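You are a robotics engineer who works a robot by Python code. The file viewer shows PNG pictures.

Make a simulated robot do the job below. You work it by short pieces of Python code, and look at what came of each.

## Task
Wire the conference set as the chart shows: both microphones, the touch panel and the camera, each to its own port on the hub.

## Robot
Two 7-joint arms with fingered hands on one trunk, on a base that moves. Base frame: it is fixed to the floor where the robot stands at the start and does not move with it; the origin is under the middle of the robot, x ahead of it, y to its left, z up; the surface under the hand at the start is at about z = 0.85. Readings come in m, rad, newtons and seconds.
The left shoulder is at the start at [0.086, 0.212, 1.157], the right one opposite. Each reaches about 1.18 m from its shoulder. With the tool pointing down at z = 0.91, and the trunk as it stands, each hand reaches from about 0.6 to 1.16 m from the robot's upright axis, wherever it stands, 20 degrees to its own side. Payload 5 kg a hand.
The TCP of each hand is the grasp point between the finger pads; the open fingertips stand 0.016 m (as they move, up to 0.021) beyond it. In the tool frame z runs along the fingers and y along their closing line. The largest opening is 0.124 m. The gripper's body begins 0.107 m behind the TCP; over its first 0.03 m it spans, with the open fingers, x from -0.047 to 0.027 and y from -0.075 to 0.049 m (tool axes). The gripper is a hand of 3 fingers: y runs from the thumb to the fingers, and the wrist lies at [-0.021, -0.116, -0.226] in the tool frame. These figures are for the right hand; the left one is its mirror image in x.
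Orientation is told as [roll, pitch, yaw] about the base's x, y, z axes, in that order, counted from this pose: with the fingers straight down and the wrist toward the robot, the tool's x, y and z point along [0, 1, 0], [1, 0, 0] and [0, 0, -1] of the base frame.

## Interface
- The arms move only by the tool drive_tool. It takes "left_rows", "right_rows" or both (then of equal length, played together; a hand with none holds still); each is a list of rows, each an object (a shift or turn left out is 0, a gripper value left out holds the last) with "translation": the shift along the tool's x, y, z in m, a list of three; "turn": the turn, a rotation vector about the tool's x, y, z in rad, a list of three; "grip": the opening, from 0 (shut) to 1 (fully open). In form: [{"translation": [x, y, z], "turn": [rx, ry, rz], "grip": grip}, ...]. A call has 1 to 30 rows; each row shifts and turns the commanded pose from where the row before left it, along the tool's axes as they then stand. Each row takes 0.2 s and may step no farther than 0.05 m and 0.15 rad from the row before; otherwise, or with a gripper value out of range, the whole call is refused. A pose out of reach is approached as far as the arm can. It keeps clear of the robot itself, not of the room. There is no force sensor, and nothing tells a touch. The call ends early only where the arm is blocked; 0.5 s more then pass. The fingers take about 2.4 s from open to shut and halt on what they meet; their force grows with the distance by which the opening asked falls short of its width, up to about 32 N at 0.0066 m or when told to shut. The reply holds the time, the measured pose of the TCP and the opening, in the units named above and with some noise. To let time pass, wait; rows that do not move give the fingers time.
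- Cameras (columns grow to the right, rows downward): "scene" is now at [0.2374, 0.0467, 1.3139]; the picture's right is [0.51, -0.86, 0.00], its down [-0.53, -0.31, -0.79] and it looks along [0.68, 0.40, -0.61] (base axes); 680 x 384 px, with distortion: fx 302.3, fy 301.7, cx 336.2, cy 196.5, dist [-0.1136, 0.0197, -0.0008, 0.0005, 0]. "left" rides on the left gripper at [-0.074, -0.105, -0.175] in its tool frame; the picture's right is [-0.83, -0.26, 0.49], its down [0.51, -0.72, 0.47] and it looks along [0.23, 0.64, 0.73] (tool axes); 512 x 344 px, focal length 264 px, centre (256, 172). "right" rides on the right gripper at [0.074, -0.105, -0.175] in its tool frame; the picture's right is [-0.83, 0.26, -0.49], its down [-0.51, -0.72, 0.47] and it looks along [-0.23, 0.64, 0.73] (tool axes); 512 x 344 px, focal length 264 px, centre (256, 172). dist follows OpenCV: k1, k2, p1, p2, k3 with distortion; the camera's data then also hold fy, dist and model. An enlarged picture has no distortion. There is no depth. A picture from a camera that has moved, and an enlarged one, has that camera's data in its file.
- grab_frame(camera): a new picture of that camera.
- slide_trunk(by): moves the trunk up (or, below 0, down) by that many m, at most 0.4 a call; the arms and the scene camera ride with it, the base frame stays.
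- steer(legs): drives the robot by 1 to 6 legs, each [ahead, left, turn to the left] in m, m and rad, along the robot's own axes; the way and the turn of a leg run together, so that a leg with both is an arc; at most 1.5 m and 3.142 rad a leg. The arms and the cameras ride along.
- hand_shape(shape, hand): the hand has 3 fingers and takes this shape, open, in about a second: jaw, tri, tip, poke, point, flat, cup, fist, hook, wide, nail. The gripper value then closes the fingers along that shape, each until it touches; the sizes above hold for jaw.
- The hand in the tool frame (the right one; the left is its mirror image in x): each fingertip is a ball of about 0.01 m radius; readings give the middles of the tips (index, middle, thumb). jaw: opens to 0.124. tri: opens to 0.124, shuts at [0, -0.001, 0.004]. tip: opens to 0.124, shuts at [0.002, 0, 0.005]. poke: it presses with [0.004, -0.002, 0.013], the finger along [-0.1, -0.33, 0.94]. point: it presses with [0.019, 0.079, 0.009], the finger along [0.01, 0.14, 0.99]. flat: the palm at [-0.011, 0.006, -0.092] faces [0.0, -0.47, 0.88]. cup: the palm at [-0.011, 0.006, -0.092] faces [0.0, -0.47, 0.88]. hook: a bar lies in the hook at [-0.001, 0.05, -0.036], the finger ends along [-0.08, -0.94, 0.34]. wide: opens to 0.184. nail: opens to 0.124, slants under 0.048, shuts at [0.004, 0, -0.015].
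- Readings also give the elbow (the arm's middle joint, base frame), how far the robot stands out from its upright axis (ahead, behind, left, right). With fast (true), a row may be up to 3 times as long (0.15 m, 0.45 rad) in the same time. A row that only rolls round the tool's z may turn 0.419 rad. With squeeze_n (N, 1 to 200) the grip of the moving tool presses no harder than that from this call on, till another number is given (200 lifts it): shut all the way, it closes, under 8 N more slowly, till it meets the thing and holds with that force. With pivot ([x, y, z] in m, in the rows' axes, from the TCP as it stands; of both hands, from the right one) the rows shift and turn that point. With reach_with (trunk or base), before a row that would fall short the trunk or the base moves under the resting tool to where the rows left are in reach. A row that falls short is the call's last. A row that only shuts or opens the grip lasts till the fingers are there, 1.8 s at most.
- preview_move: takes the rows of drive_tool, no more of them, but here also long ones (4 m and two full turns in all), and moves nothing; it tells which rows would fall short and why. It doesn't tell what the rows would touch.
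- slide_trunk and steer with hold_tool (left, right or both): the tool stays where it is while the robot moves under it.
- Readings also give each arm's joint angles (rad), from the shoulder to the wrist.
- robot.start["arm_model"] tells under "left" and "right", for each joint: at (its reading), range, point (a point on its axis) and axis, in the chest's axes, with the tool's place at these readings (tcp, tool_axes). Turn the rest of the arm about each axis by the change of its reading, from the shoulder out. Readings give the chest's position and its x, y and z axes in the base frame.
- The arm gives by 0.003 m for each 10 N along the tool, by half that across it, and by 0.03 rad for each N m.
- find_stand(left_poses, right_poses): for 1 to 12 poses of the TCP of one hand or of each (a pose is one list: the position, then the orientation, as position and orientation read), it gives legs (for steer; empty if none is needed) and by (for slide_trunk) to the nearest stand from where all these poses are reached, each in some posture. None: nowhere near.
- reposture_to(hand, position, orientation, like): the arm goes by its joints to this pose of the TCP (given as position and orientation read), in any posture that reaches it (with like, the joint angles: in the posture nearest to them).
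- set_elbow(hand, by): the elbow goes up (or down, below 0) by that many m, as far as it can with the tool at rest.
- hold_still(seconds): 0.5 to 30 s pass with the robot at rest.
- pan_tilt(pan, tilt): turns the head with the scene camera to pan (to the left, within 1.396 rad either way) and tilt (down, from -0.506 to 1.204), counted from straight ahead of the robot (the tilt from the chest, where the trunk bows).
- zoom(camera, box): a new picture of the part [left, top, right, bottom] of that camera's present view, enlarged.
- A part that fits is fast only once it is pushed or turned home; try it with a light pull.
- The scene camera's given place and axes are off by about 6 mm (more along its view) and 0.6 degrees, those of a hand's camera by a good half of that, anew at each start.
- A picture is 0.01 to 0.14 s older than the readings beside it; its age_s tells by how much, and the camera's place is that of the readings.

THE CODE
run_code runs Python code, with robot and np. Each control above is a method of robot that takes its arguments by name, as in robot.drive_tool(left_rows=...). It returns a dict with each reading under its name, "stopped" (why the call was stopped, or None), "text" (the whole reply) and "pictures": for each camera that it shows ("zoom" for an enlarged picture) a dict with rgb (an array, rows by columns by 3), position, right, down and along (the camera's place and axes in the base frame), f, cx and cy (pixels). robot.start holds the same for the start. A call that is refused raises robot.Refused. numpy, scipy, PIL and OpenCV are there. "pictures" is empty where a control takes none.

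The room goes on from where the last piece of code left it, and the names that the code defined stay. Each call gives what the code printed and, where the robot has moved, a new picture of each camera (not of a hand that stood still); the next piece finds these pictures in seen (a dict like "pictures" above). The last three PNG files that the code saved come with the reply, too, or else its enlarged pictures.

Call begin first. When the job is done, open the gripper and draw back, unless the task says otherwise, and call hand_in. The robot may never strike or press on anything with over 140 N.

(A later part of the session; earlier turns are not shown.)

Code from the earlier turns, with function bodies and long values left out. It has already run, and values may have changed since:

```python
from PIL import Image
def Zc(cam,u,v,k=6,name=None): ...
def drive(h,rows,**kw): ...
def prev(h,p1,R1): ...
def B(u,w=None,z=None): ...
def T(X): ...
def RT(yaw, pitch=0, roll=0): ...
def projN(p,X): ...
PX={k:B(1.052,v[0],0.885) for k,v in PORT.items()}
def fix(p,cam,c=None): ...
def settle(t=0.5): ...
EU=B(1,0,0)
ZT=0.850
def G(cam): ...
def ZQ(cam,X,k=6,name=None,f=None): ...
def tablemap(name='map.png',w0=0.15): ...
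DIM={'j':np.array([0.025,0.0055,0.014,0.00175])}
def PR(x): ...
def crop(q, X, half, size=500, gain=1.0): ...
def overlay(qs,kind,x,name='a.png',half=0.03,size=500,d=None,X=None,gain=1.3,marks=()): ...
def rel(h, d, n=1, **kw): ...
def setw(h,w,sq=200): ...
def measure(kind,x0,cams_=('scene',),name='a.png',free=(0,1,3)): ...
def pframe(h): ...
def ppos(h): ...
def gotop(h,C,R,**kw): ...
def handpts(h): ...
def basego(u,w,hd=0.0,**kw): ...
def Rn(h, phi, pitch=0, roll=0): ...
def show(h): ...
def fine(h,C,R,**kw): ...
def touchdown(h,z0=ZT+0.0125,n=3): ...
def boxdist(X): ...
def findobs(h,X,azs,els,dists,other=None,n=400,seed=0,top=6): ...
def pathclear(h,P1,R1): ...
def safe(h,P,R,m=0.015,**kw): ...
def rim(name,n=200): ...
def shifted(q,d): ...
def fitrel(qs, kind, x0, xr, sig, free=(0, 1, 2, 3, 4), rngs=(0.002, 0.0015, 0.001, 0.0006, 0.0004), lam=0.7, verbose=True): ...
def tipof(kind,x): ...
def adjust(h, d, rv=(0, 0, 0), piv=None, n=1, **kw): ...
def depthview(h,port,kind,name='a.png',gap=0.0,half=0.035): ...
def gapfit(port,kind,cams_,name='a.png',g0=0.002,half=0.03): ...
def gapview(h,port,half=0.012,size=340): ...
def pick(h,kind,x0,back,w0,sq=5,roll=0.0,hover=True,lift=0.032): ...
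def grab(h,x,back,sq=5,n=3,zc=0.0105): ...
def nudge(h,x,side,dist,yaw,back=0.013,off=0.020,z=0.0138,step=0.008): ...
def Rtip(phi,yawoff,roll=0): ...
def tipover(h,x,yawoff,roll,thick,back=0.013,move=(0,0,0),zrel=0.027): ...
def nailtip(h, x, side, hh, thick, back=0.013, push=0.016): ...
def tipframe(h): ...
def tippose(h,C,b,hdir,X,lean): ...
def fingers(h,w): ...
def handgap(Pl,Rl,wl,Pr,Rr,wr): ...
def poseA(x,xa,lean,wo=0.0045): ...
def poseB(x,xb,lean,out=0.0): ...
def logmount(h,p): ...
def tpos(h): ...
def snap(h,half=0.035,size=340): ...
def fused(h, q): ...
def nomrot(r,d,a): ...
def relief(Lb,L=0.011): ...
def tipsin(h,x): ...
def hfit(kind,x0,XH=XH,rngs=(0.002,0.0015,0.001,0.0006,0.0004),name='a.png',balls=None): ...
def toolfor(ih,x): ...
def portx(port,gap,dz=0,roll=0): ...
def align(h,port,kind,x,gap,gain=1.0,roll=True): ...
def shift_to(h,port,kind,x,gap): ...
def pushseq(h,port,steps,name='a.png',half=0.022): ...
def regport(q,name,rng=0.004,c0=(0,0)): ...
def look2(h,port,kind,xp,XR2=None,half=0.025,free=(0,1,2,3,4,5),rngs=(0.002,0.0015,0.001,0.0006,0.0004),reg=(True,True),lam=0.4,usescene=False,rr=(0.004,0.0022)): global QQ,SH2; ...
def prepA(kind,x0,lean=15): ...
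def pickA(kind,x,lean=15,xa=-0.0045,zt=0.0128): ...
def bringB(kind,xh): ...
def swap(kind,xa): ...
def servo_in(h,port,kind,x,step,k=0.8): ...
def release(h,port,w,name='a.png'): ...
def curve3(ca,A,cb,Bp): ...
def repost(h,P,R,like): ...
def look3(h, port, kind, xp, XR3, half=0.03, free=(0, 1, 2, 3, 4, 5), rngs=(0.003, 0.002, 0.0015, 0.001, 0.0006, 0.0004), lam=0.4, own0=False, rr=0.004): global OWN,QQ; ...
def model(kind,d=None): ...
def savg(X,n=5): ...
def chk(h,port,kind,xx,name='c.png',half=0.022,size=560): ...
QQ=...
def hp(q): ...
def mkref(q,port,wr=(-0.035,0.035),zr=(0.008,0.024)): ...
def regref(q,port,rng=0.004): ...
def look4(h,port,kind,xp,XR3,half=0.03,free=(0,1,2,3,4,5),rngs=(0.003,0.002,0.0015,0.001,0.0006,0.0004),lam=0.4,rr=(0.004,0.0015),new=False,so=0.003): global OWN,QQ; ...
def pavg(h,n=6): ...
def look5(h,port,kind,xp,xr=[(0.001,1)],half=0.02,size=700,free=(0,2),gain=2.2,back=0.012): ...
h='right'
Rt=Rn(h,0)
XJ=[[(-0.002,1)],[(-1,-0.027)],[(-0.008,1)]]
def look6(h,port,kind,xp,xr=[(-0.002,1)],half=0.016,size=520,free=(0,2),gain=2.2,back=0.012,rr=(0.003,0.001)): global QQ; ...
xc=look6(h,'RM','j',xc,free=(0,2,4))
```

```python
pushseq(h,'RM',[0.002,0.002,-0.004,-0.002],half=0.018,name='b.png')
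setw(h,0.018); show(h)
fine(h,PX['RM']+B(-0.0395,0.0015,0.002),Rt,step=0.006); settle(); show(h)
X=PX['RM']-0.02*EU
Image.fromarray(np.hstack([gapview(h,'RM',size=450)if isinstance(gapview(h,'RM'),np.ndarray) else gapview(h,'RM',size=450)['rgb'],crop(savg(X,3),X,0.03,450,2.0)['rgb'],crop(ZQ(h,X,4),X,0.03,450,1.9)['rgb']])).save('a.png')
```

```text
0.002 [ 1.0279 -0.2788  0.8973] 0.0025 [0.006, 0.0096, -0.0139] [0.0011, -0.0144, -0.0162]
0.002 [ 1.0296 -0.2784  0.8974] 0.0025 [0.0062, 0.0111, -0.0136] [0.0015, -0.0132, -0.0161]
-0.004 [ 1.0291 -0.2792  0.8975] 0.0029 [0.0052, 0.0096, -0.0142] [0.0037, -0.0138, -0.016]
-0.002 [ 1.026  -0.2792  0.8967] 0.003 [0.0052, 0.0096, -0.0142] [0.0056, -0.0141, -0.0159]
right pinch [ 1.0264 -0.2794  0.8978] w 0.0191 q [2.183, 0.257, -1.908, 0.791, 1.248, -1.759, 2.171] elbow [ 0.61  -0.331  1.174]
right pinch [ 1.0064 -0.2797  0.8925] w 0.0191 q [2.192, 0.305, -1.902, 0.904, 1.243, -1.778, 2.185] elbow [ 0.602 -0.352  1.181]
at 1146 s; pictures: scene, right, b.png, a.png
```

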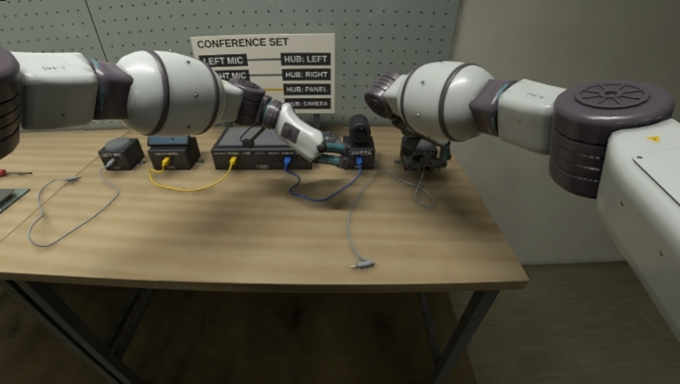

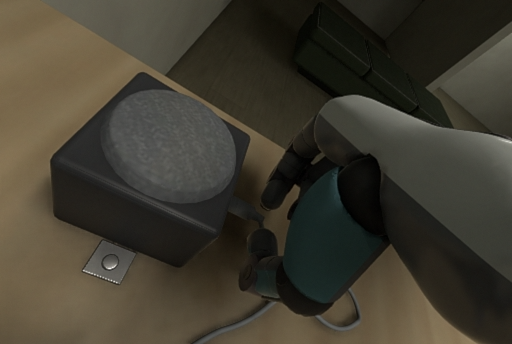

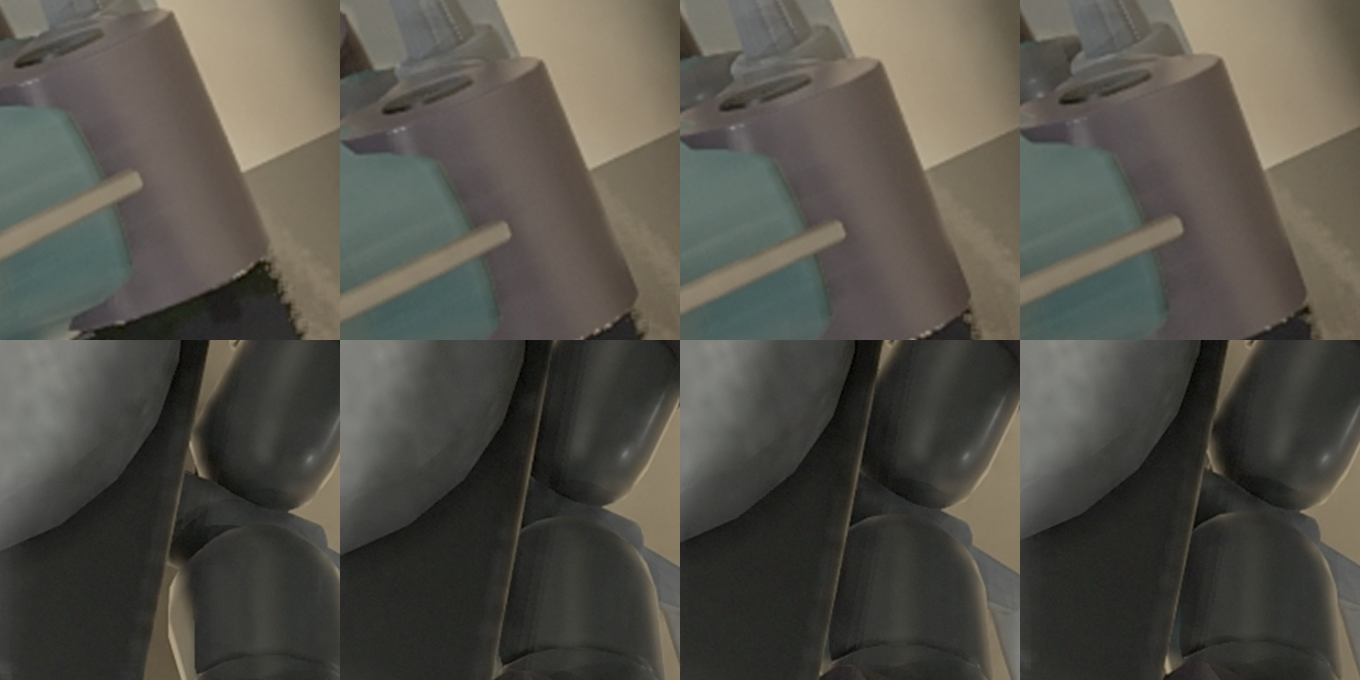

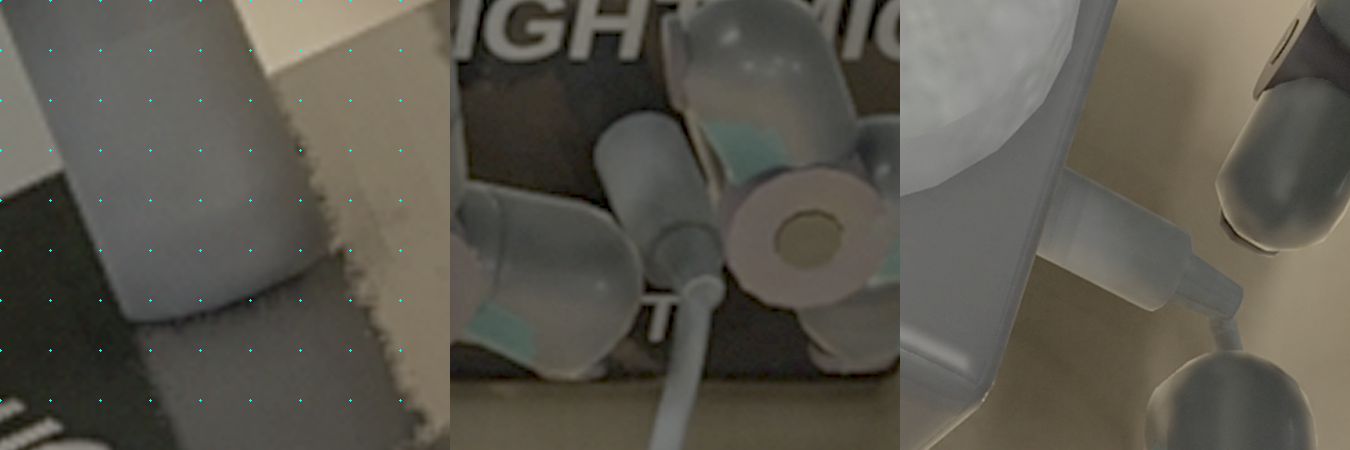

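```python
setw(h,0.022); rel(h,[0,0,0.03],4); rel(h,[-0.06,0,0.08],3)
Image.fromarray(gapview(h,'RM',half=0.02,size=450) if isinstance(gapview(h,'RM'),np.ndarray) else gapview(h,'RM',half=0.02,size=450)['rgb']).save('a.png')
rel('left',[-0.05,0.04,0.08],3)
safe('left',B(0.76,0.38,1.12),RT(0.3)); safe('right',B(0.78,-0.40,1.10),RT(0)); show('left'); show('right')
m=tablemap('map.png',w0=0.0)
```

```text
left pinch [0.7597 0.3763 1.1357] w 0.0275 q [2.623, 1.258, -1.719, 1.97, 1.285, -1.45, 1.004] elbow [0.298 0.624 1.24 ]
right pinch [ 0.7776 -0.3977  1.1131] w 0.0243 q [2.646, 1.232, -1.812, 1.946, 1.379, -1.244, 0.754] elbow [ 0.31  -0.681  1.243]
at 1160 s; pictures: scene, right, left, a.png, map.png
```

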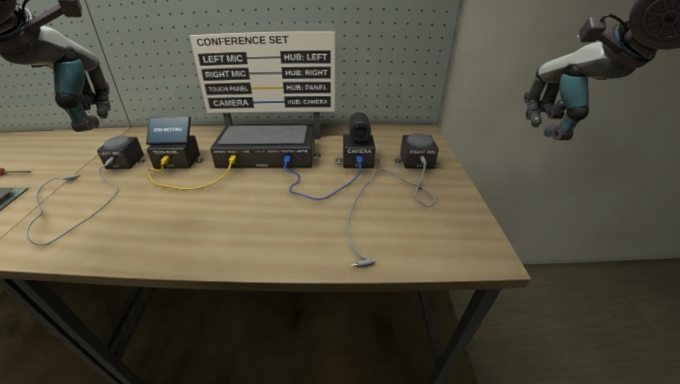

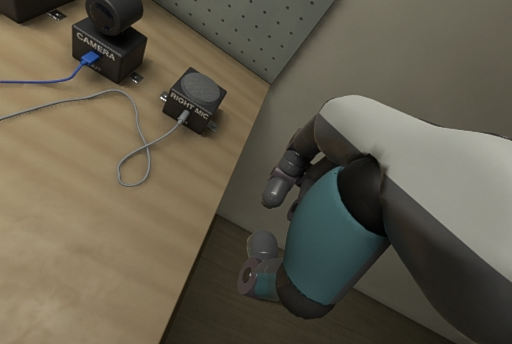

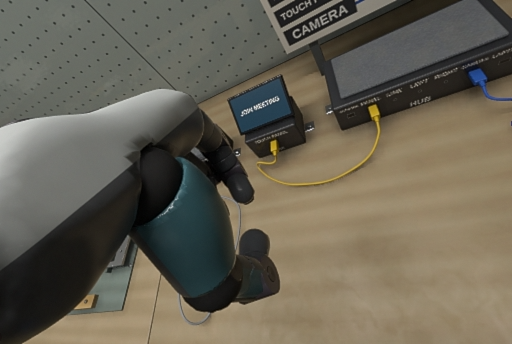

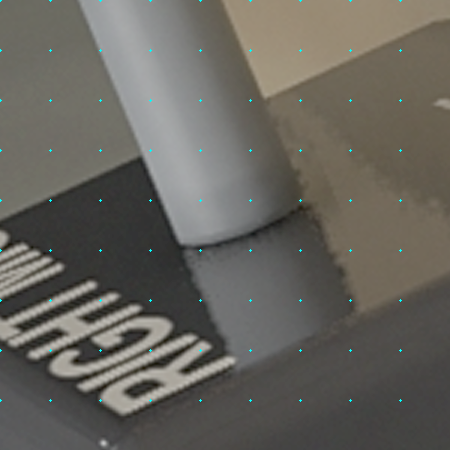

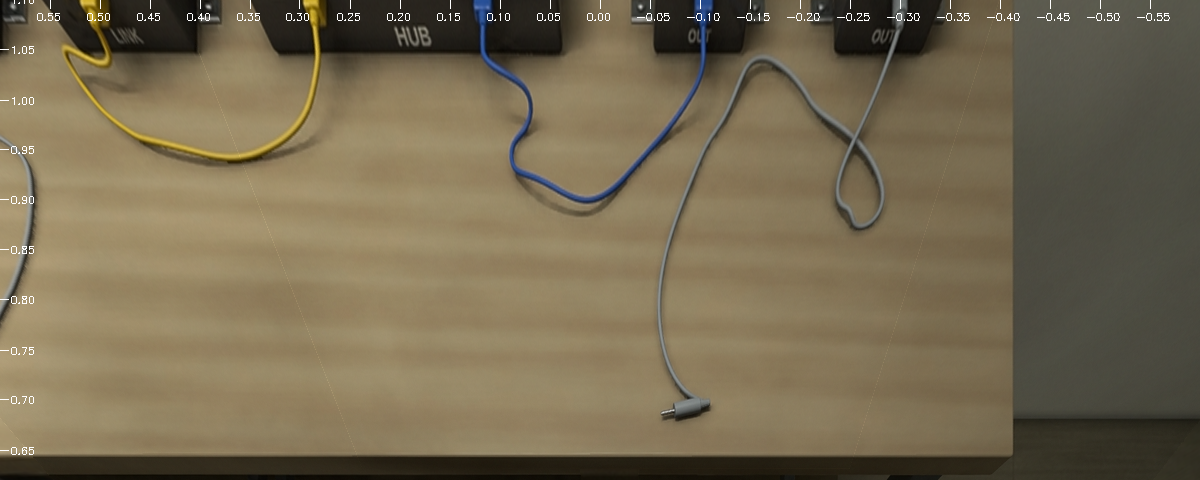

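```python
basego(0.0,0.03)
xg=measure('j',np.array([0.688,-0.076,ZT+0.0058,np.radians(103),0,0]),('scene',),name='b.png')
x=pick(h,'j',xg,0.0175,0.022); print(x)
X=B(x[:3])-0.02*PR(x)[1][:,0]
Image.fromarray(np.hstack([crop(ZQ(h,X,3),X,0.045,550,1.3)['rgb'],crop(ZQ('left',X,6),X,0.045,550,1.3)['rgb']])).save('b.png')
```

```text
base [0.0046 0.0291 0.001 ]
fit [ 0.6868 -0.0739  0.8558] deg [103.1   0.    0. ] n [144] inl [0.8] 
right pinch [ 0.6941 -0.1028  0.9274] w 0.0243 q [2.354, 0.942, -1.892, 2.196, 0.904, -1.093, 1.286] elbow [ 0.396 -0.548  1.214]
fit [ 0.6864 -0.0747  0.8558] deg [103.2   0.    0. ] n [148] inl [0.73] 
[ 0.6864 -0.0747  0.8558  1.8008  0.      0.    ]
at 1165 s; pictures: scene, right, left, a.png, b.png
```

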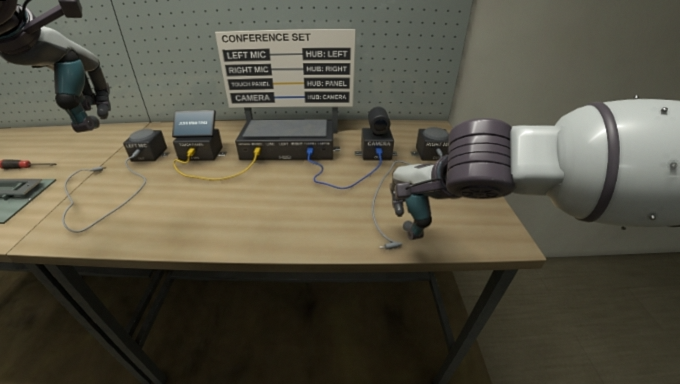

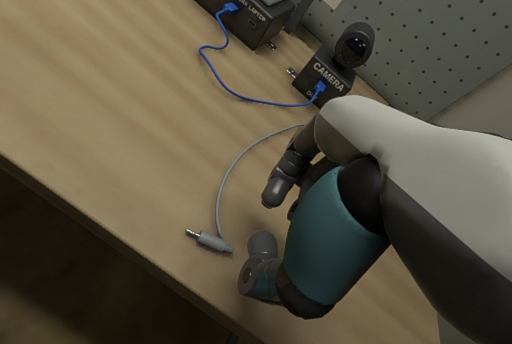

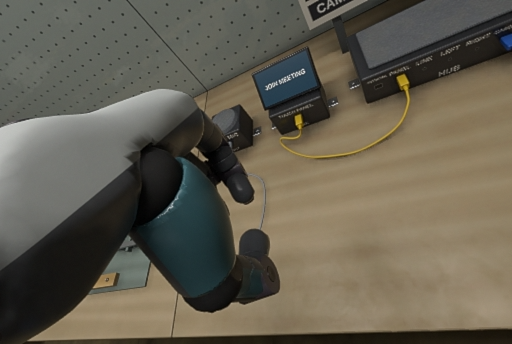

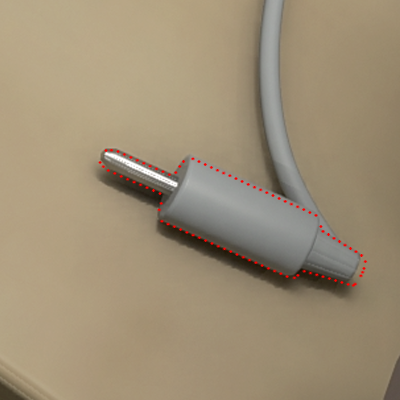

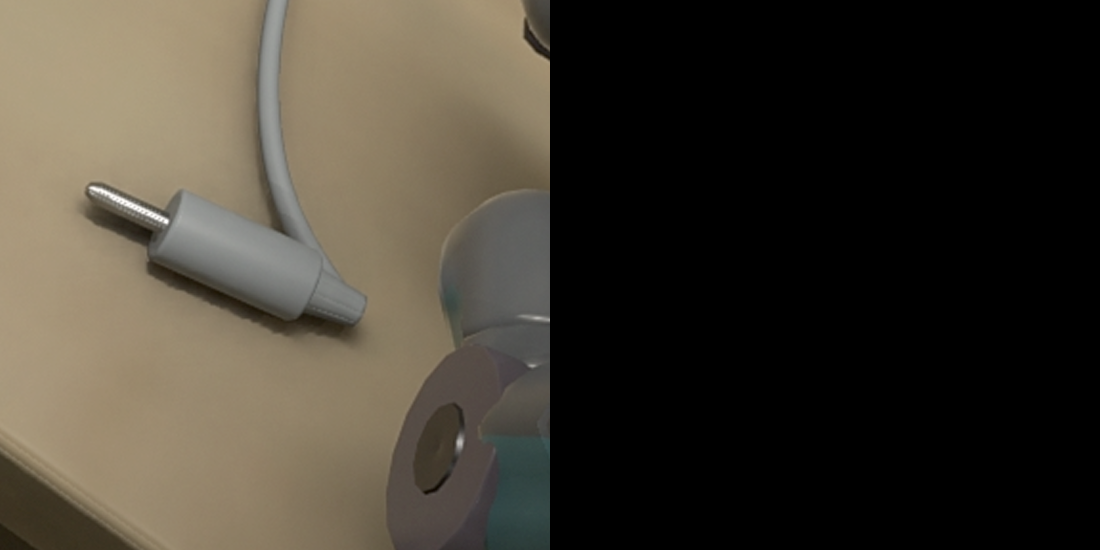

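```python
setw(h,0.021)
grab(h,x,0.0075)
```

```text
aim [ 0.6882 -0.082   0.8605] [ 0.6893 -0.0814  0.8723]
down [0.0134 0.0116 0.0115 0.0112]
shut [0.0115, 0.0112, 0.0112, 0.0111] [[0.0056, 0.0174, -0.0148], [-0.0129, -0.0028, -0.0689], [0.0029, -0.0096, -0.0164]] 0.0103
0.0096
0.0083 [[0.0061, 0.0158, -0.0153], [-0.0128, -0.0022, -0.071], [0.0028, -0.009, -0.017]]
at 1183 s; pictures: scene, right, a.png
```

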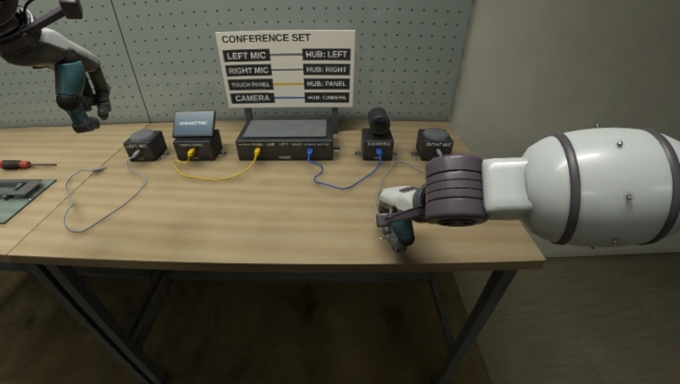

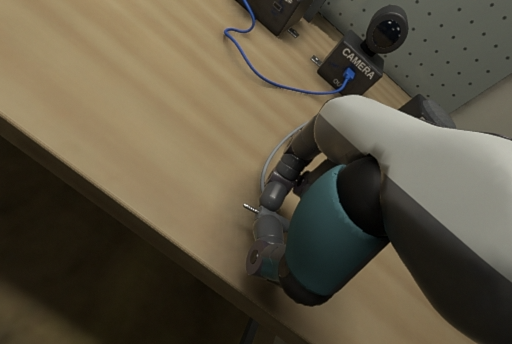

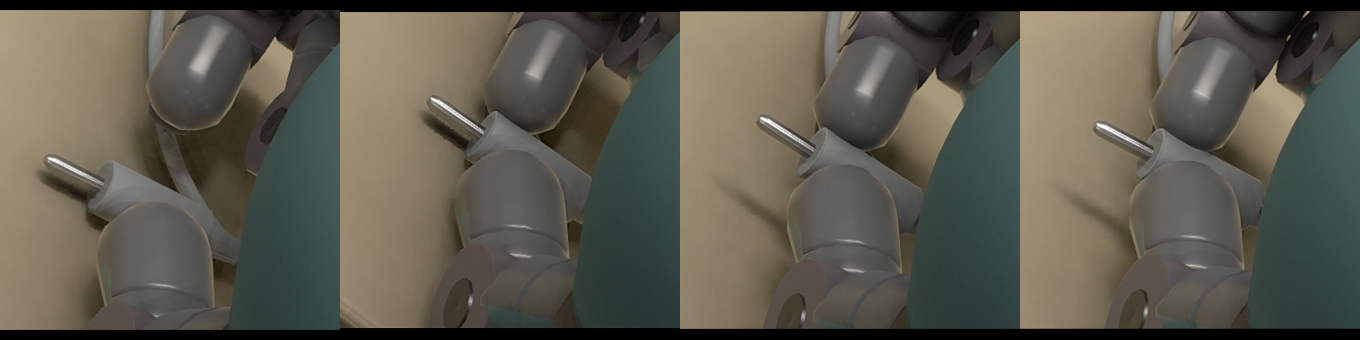

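```python
gotop(h,B(0.73,0.06,0.878),Rn(h,np.radians(90)),step=0.012,astep=0.05); settle(); show(h)
X=ppos(h)
Image.fromarray(np.hstack([snap(h),crop(ZQ('scene',X,5),X,0.06,340,1.3)['rgb'],crop(ZQ('left',X,5),X,0.06,340,1.3)['rgb']])).save('a.png')
```

```text
right pinch [0.7293 0.0601 0.876 ] w 0.0083 q [2.253, 0.504, -1.859, 1.993, 0.843, -1.349, 1.7] elbow [ 0.523 -0.382  1.192]
at 1187 s; pictures: scene, right, a.png
```

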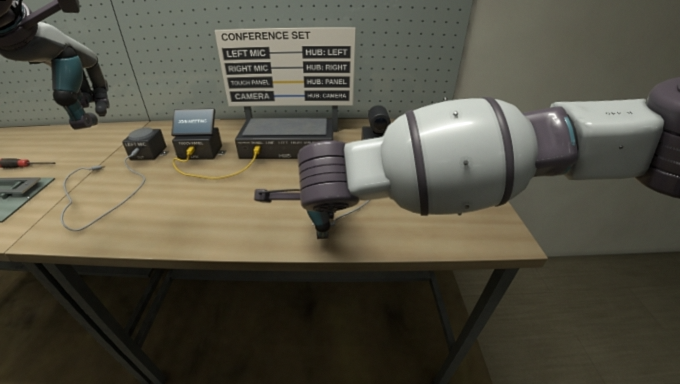

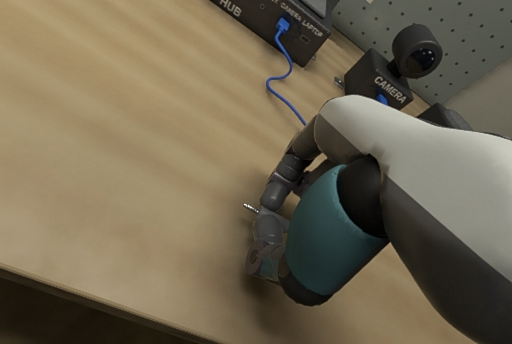

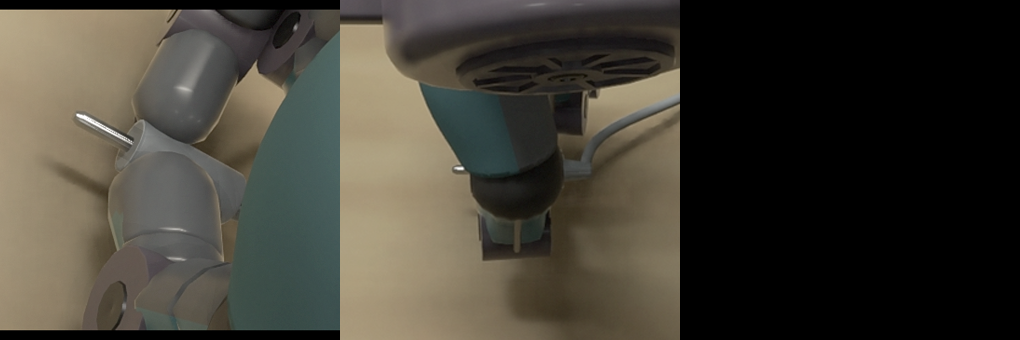

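```python
gotop(h,B(0.735,0.085,0.872),Rn(h,np.radians(92)),step=0.012,astep=0.05)
touchdown(h,z0=ZT+0.0135,n=2); setw(h,0.022); rel(h,[0,0,0.05],5); print(DIM)
xg=measure('j',np.array([0.735,0.092,ZT+0.0058,np.radians(88),0,0]),(h,),name='b.png')
x=pick(h,'j',xg,0.0175,0.022); print(x)
```

```text
down [0.0122 0.0119 0.0113]
{'j': array([0.026 , 0.0058, 0.014 , 0.0018]), 'u': array([0.026 , 0.016 , 0.008 , 0.0095, 0.012 , 0.0045, 0.002 ]), 'e': array([0.026 , 0.014 , 0.0125, 0.014 , 0.0117, 0.008 , 0.003 ])}
fit [0.7386 0.0924 0.8558] deg [89.  0.  0.] n [141] inl [0.96] 
right pinch [0.7397 0.0553 0.9246] w 0.0246 q [2.304, 0.51, -1.834, 1.984, 0.906, -1.367, 1.674] elbow [ 0.519 -0.382  1.222]
fit [0.7384 0.0908 0.8558] deg [89.4  0.   0. ] n [170] inl [0.8] 
[0.7384 0.0908 0.8558 1.5595 0.     0.    ]
at 1196 s; pictures: scene, right, b.png, a.png
```

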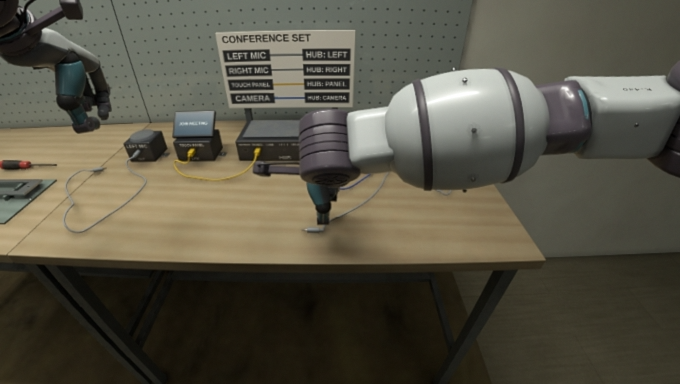

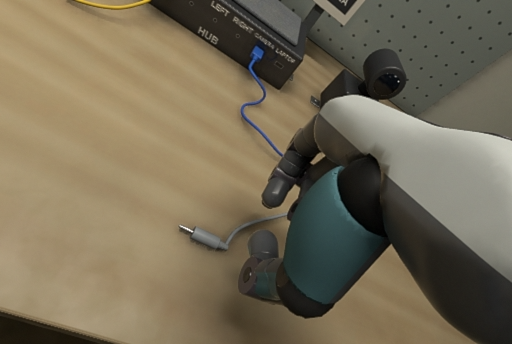

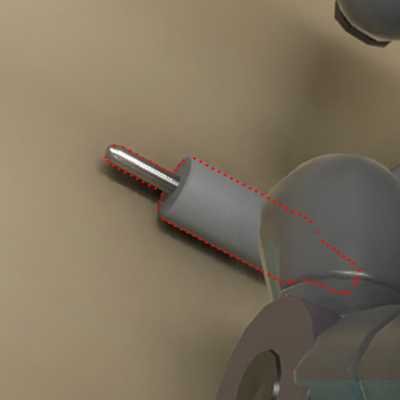

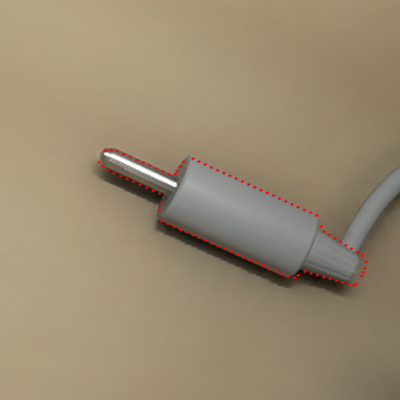

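```python
grab(h,x,0.018)
```

```text
aim [0.7382 0.0728 0.8605] [0.7389 0.0737 0.8743]
down [0.0115 0.0101 0.0102 0.0096]
shut [0.0058, 0.0056, 0.0056, 0.0056] [[0.0061, 0.0117, -0.0144], [-0.012, -0.0026, -0.0691], [0.0033, -0.0155, -0.0172]] 0.0099
0.0044
0.0038 [[0.006, 0.0105, -0.0131], [-0.0116, -0.0021, -0.0715], [0.0035, -0.0143, -0.0168]]
at 1212 s; pictures: scene, right, a.png
```

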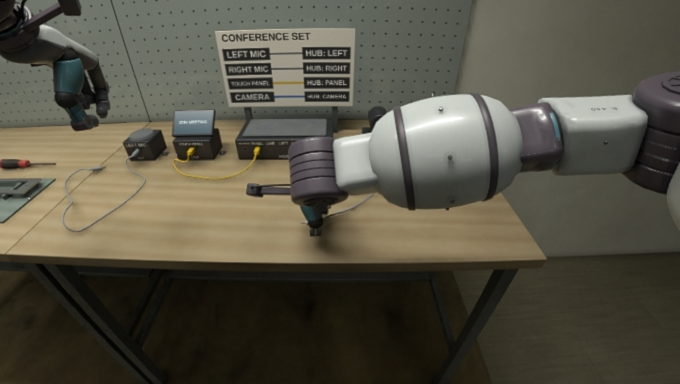

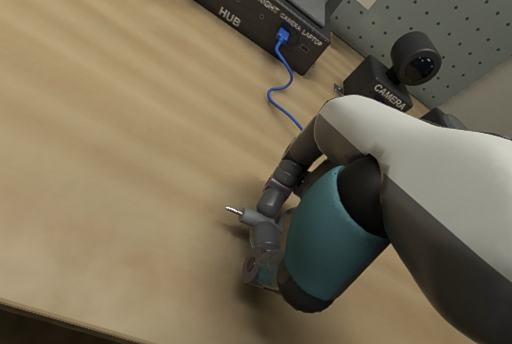

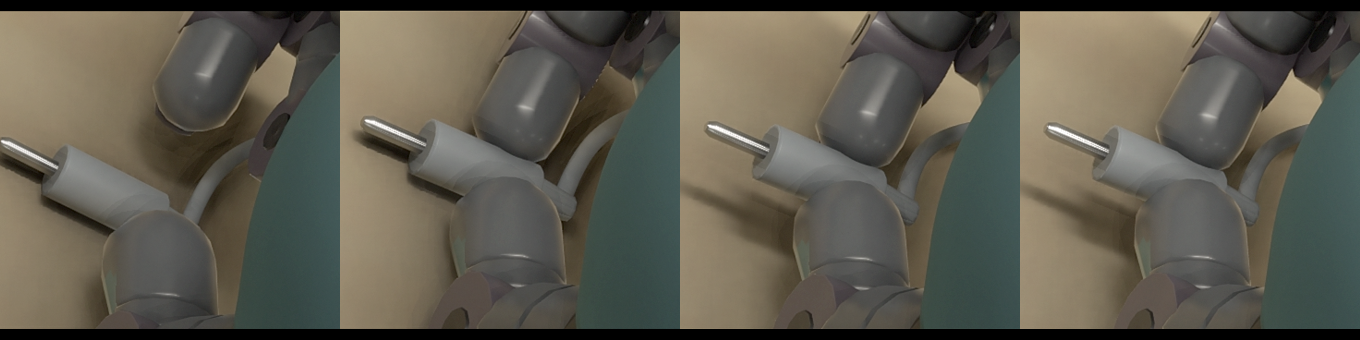

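```python
gotop(h,B(0.76,0.10,0.905),Rn(h,np.radians(80)),step=0.015,astep=0.05)
basego(0.03,0.12); show(h)
basego(0.05,0.39,hold_tool='right'); show(h)
ROLL=np.radians(-12)
Rt=Rn(h,0,0,ROLL); print(T(Rt[:,2]),T(Rt[:,1]))
Rt0=Rn(h,0); print(prev(h,B(0.92,0.17,0.91)-Rt0@pframe(h)[3],Rt0))
Image.fromarray(snap(h)).save('a.png')
```

```text
base [0.0301 0.1186 0.    ]
right pinch [0.7844 0.1923 0.9037] w 0.0038 q [2.278, 0.363, -1.829, 1.848, 0.939, -1.463, 1.801] elbow [ 0.571 -0.23   1.21 ]
base [ 0.052   0.3833 -0.012 ]
right pinch [0.7851 0.1773 0.9046] w 0.0039 q [2.323, 0.932, -1.906, 2.096, 0.852, -1.276, 1.552] elbow [ 0.439 -0.195  1.203]
[-0.003  -0.264  -0.9645] [-0.0524 -0.9632  0.2638]
every row is in reach
right fingertips at the last pose, as now bent (base frame): [[0.828, 0.432, 0.91], [0.807, 0.443, 0.966], [0.82, 0.456, 0.911]]
at 1222 s; pictures: scene, right, left, a.png
```

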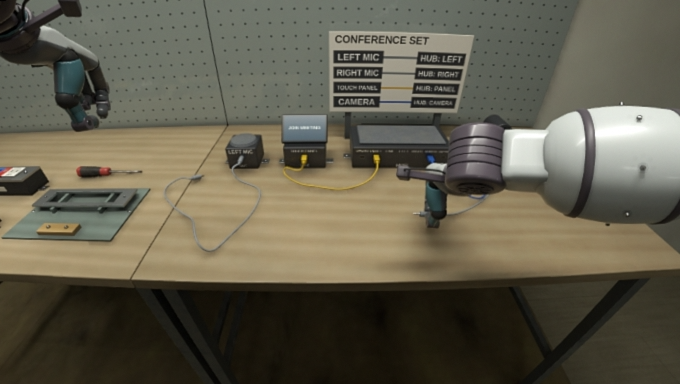

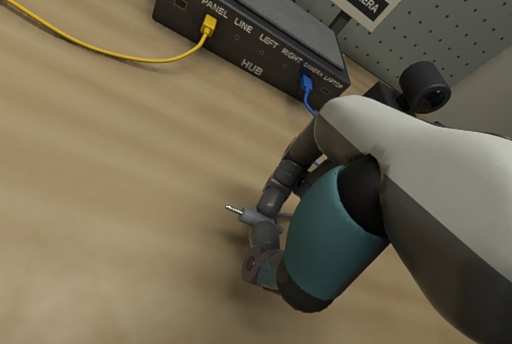

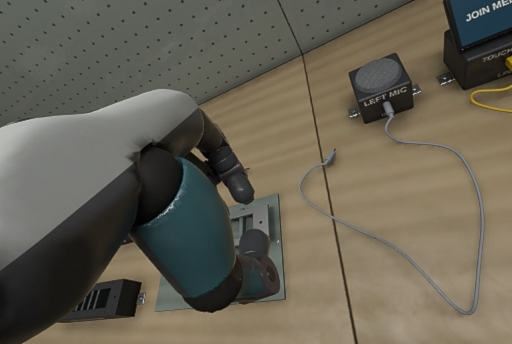

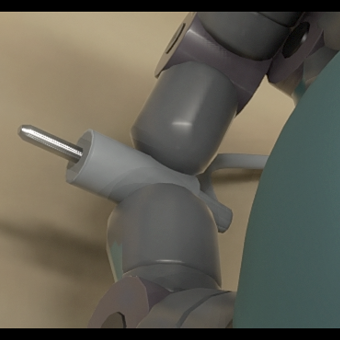

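```python
gotop(h,B(0.86,0.17,0.912),Rn(h,0.6),step=0.02,astep=0.07)
gotop(h,B(0.93,0.15,0.912),Rn(h,0.0),step=0.02,astep=0.07)
Rrel=Rt@Rn(h,0).T
Cf=PX['RIGHT']+Rrel@B(-0.018,-0.0017,0.006); Pf=Cf-Rt@pframe(h)[3]
print(T(Cf),[round(boxdist(Pf+Rt@a)-r,3) for a,r in handpts(h)],prev(h,Pf,Rt))
gotop(h,Cf+B(-0.07,0,0.012),Rt,step=0.02,astep=0.05); settle(); show(h)
obs=findobs('left',PX['RIGHT']-0.012*EU,(101,105),(11,20),(0.41,0.52),other=(Pf,Rt),n=3000,top=5)
print([pathclear('left',*o_) for o_ in obs])
Image.fromarray(snap(h)).save('a.png')
```

```text
[1.029  0.1422 0.8965] [np.float64(0.002), np.float64(-0.004), np.float64(-0.002), np.float64(0.015), np.float64(0.011), np.float64(0.057), np.float64(0.032), np.float64(0.06)] every row is in reach
right fingertips at the last pose, as now bent (base frame): [[0.942, 0.44, 0.897], [0.917, 0.461, 0.949], [0.934, 0.463, 0.893]]
right pinch [0.9596 0.1437 0.908 ] w 0.0039 q [2.267, 0.298, -2.026, 1.1, 1.239, -1.911, 2.337] elbow [0.598 0.058 1.205]
(np.float64(105.0), np.float64(18.0), 0.52, array([434., 130.]), 1.38, np.float64(0.057), np.float64(0.045)) [1.044 0.457 1.096] [ 2.3   0.67 -1.92  1.22  0.48  0.7   0.34] 0.154
(np.float64(102.0), np.float64(17.0), 0.51, array([425.,  90.]), 1.43, np.float64(0.056), np.float64(0.043)) [1.069 0.46  1.094] [ 2.29  0.65 -1.91  1.17  0.47  0.67  0.25] 0.145
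(np.float64(103.0), np.float64(11.0), 0.51, array([358., 279.]), 1.17, np.float64(0.093), np.float64(0.041)) [0.904 0.412 0.999] [ 2.34  0.64 -2.08  1.29  0.1   1.14 -0.13] 0.122
(np.float64(103.0), np.float64(17.0), 0.52, array([431., 227.]), 0.95, np.float64(0.029), np.float64(0.044)) [1.043 0.449 1.077] [ 2.23  0.54 -1.97  0.93  0.55  1.03  0.81] 0.103
(np.float64(101.0), np.float64(12.0), 0.52, array([435., 217.]), 1.33, np.float64(0.026), np.float64(0.043)) [1.021 0.452 1.071] [ 2.18  0.57 -1.9   0.95  0.51  1.17  0.46] 0.083
[(np.float64(0.057), np.float64(0.052)), (np.float64(0.056), np.float64(0.061)), (np.float64(0.093), np.float64(0.038)), (np.float64(0.029), np.float64(0.064)), (np.float64(0.026), np.float64(0.052))]
at 1229 s; pictures: scene, right, a.png
```

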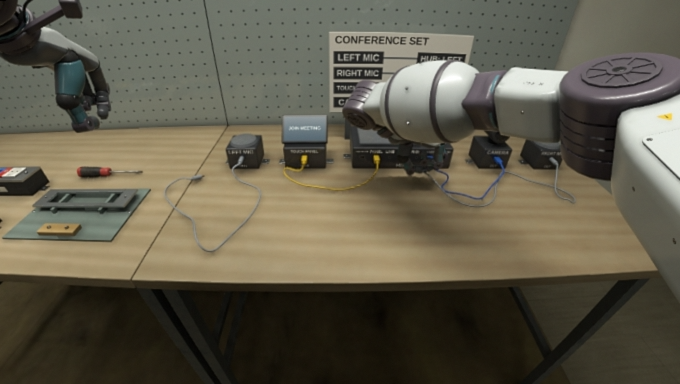

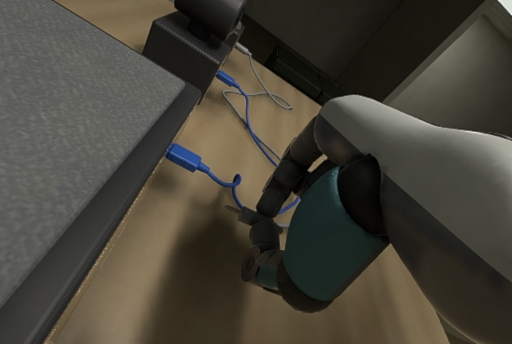

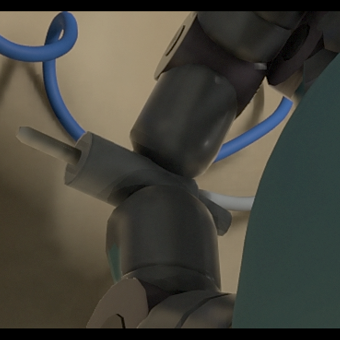

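```python
safe('left',*obs[1]); settle()
gotop(h,Cf+B(-0.035,0,0.006),Rt,step=0.012); 
fine(h,Cf+B(-0.014-0.012,0,0),Rt,step=0.006); settle(); show(h)
xc=np.r_[T(ppos(h)-Rrel@B(-0.018,-0.0017,0.006)),0,0,0]
X=PX['RIGHT']-0.02*EU
overlay([fused('left',ZQ('left',X,6)),savg(X,3),fused(h,ZQ(h,X,4))],'j',xc,'a.png',half=0.03,size=500,X=X,gain=1.8,marks=list(rim('RIGHT',8)))
X=PX['CAMERA']-0.02*EU
Image.fromarray(np.hstack([crop(savg(X,3),X,0.04,500,2.0)['rgb'],crop(ZQ(h,X,3),X,0.04,500,1.9)['rgb']])).save('b.png')
```

```text
right pinch [1.0028 0.1407 0.8973] w 0.0029 q [2.215, 0.204, -2.047, 0.873, 1.21, -1.84, 2.224] elbow [0.609 0.104 1.183]
at 1238 s; pictures: scene, right, left, a.png, b.png
```

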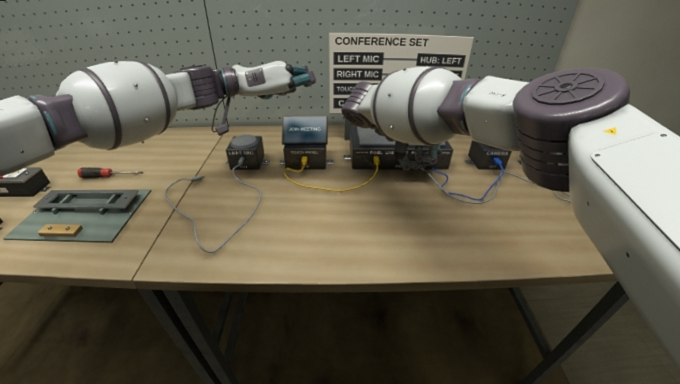

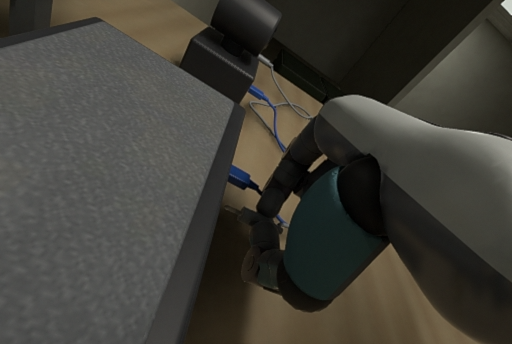

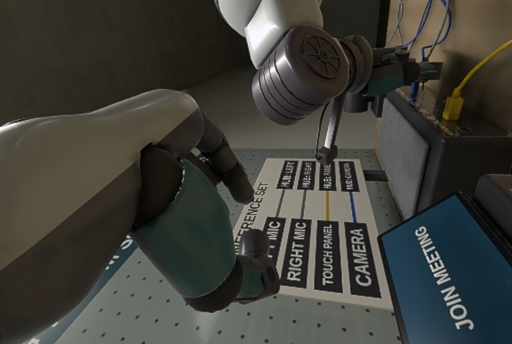

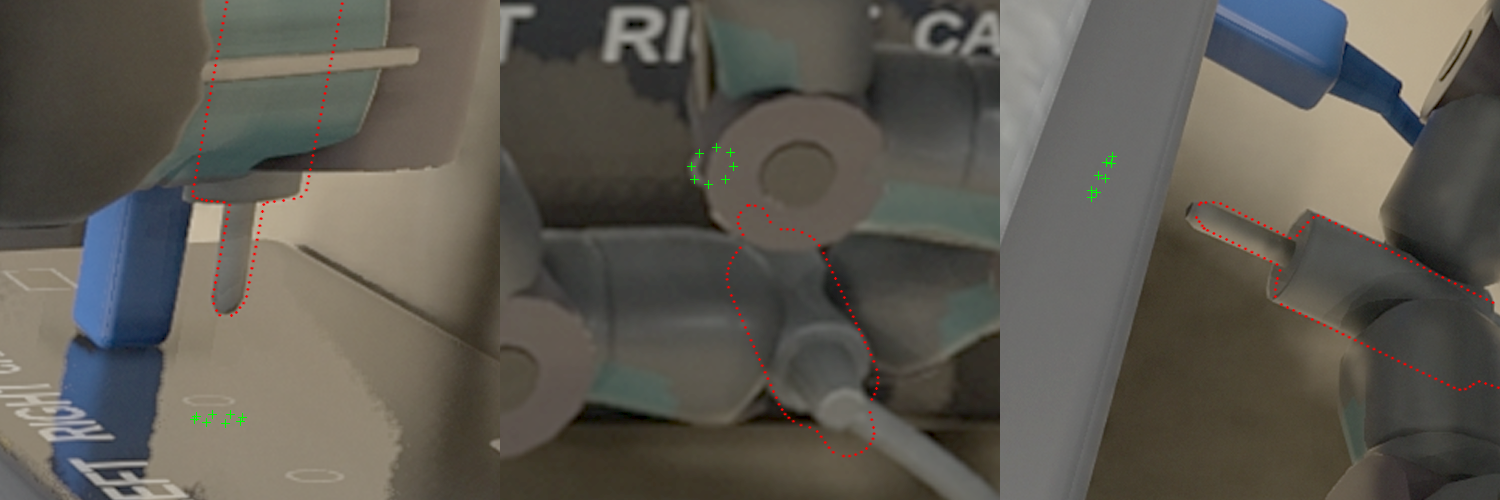

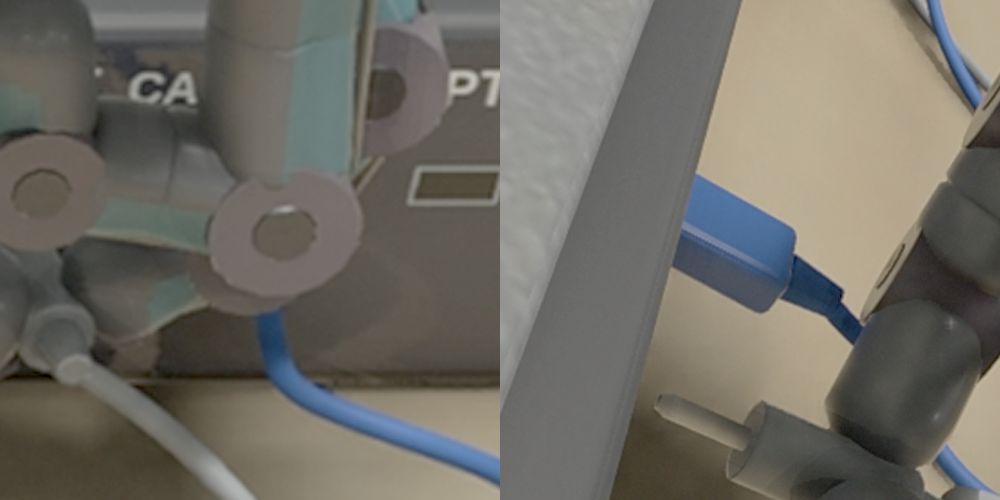

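```python
def look7(h,port,kind,xp,sport,XR3=XJ,half=0.025,size=520,free=(0,1,2,3,4),so=0.001,rr=(0.004,0.0015),own=True):
    global QQ
    o='left' if h=='right' else 'right'; X=PX[port]-0.02*EU
    qo=fused(o,ZQ(o,X,6)); qo=shifted(qo,regport(qo,port,rr[0])); q=savg(X,4); q=shifted(q,np.mean([regport(q,p,rr[1]) for p in sport],0))
    x,QQ=fitrel([qo,q,fused(h,ZQ(h,X,4))],kind,xp,XR3,[0.00003,0.00005,so],free=free,rngs=(0.003,0.002,0.0015,0.001,0.0006,0.0004),lam=0.4)
    print('tip-port mm',(T(tipof(kind,x)-PX[port])*1000).round(2),'pinch-plug',((T(ppos(h))-x[:3])*1000).round(1))
    overlay(QQ,kind,x,'a.png',half=half,size=size,X=X,gain=2.0,marks=list(rim(port,8))); return x
xc[4]=0.04
xc=look7(h,'RIGHT','j',xc,['LEFT','LAPTOP'])
```

```text
reg left RIGHT [-1.22 -2.23] mm score 3.96
reg scene LEFT [-1.79  1.25] mm score 0.93
reg scene LAPTOP [ 0.47 -0.12] mm score 6.0
fit [1.0229 0.1403 0.8905] deg [-1.8  5.   0. ] n [98, 15, 116] inl [0.92, 0.87, 0.97] shift mm [[0.0, -0.0], [0.0, -0.01], [0.73, 0.59]]
tip-port mm [-10.12  -2.76  -1.08] pinch-plug [-20.2   0.4   6.9]
at 1238 s; pictures: a.png
```

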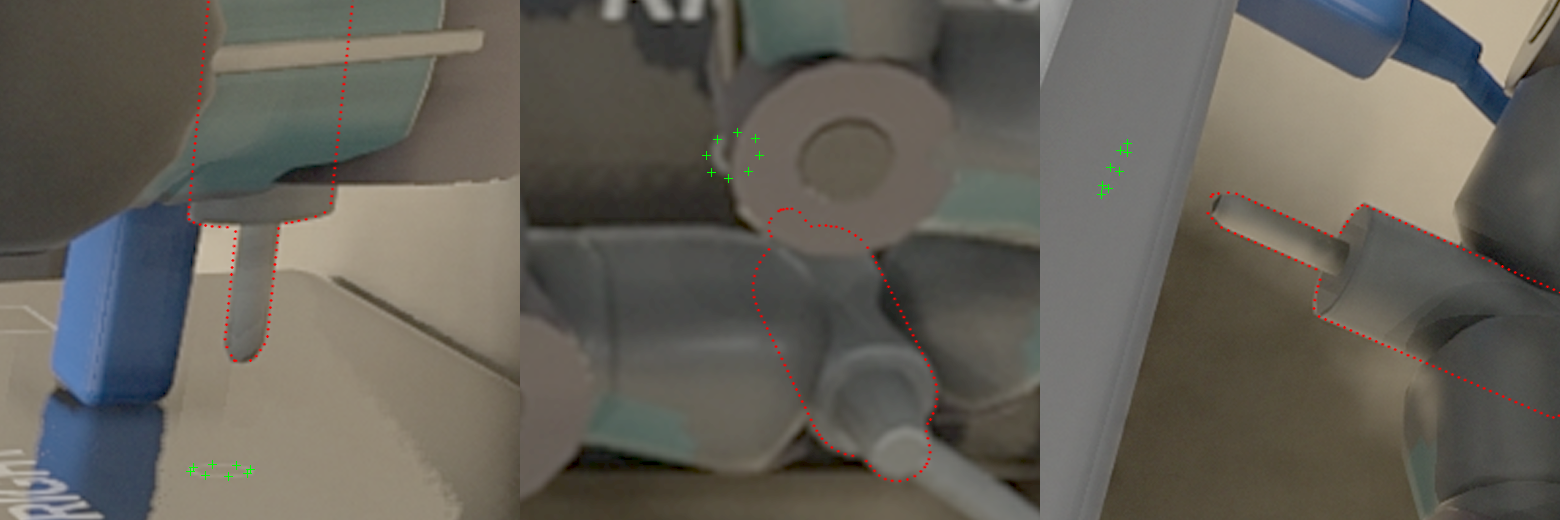

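```python
xc=look7(h,'RIGHT','j',xc,['LAPTOP'])
xc=align(h,'RIGHT','j',xc,0.005,gain=0.8)
xc=look7(h,'RIGHT','j',xc,['LAPTOP'])
```

```text
reg left RIGHT [-1.22 -2.23] mm score 4.05
reg scene LAPTOP [ 0.47 -0.12] mm score 6.0
fit [1.0226 0.1416 0.8907] deg [-1.   3.8  0. ] n [101, 18, 121] inl [0.96, 0.89, 0.96] shift mm [[0.0, -0.0], [0.0, -0.0], [0.63, -0.28]]
tip-port mm [-10.37  -1.23  -0.52] pinch-plug [-19.9  -1.    6.6]
reg left RIGHT [-4.32  1.77] mm score 2.99
reg scene LAPTOP [ 0.18 -0.02] mm score 6.0
fit [1.0279 0.1452 0.8927] deg [ 4.4 -4.1  0. ] n [48, 27, 103] inl [0.96, 0.85, 0.99] shift mm [[-0.0, -0.0], [-0.0, 0.0], [-1.0, -0.27]]
tip-port mm [-5.21  3.64  3.41] pinch-plug [-19.3  -3.4   2.4]
at 1240 s; pictures: scene, right, a.png
```

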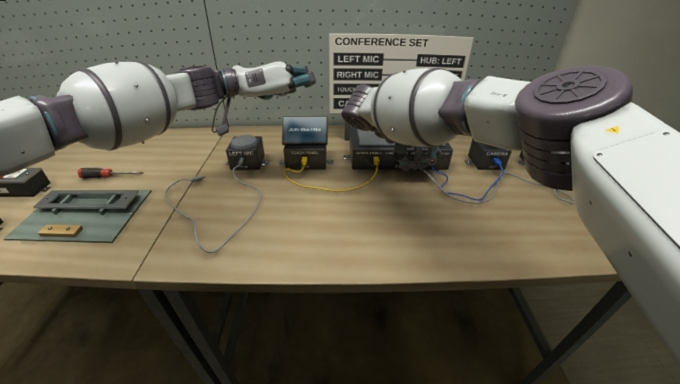

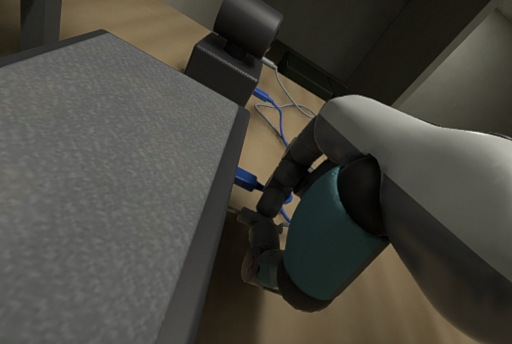

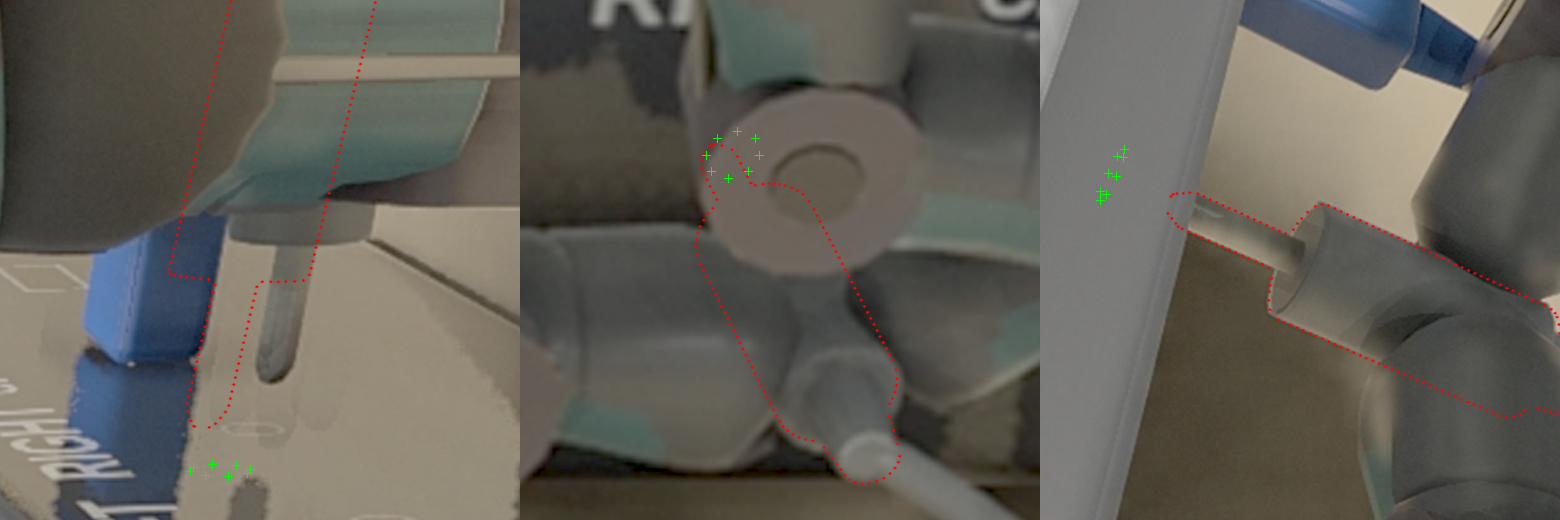

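```python
FRZ={}
def freeze(o,port,c0=(0,0),rng=0.004,back=0.02):
    X=PX[port]-back*EU; u,v=projN(G(o),X); q=fused(o,fix(Zc(o,u,v,6),o)); sc=q['f']/((PX[port]-q['position'])@q['along'])
    FRZ[o]=(u,v,shifted(q,regport(q,port,rng,np.array(c0)*sc/1000)))
def frozen(o,port,rng=0.001,n=2):
    u,v,q=FRZ[o]; q=dict(q); q['rgb']=np.mean([Zc(o,u,v,6)['rgb'].astype(float) for i in range(n)],0).astype(np.uint8)
    return shifted(q,regport(q,port,rng)) if rng else q
def look7(h,port,kind,xp,sport,XR3=XJ,half=0.025,size=520,free=(0,1,2,3,4),so=0.001,rr=(0.001,0.0015),rngs=(0.003,0.002,0.0015,0.001,0.0006,0.0004)):
    global QQ
    o='left' if h=='right' else 'right'; X=PX[port]-0.02*EU
    qo=frozen(o,port,rr[0]); q=savg(X,4); q=shifted(q,np.mean([regport(q,p,rr[1]) for p in sport],0))
    x,QQ=fitrel([qo,q,fused(h,ZQ(h,X,4))],kind,xp,XR3,[0.00003,0.00005,so],free=free,rngs=rngs,lam=0.4)
    print('tip-port mm',(T(tipof(kind,x)-PX[port])*1000).round(2),'pinch-plug',((T(ppos(h))-x[:3])*1000).round(1))
    overlay(QQ,kind,x,'a.png',half=half,size=size,X=X,gain=2.0,marks=list(rim(port,8))); return x
freeze('left','RIGHT',(-1.2,-2.2),0.002)
xc=np.r_[T(PX['RIGHT'])+[-0.019,0,0],0,0.01,0]
xc=look7(h,'RIGHT','j',xc,['LAPTOP'])
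```

```text
reg left RIGHT [-1.22 -2.28] mm score 3.0
reg left RIGHT [0.02 0.02] mm score 3.06
reg scene LAPTOP [ 0.18 -0.02] mm score 6.0
fit [1.0285 0.142  0.8893] deg [-0.6  0.8  0. ] n [100, 20, 103] inl [0.96, 0.95, 1.0] shift mm [[0.0, -0.0], [0.0, -0.01], [0.25, 0.1]]
tip-port mm [-4.46 -0.83 -1.19] pinch-plug [-19.9  -0.2   5.8]
at 1240 s; pictures: a.png
```

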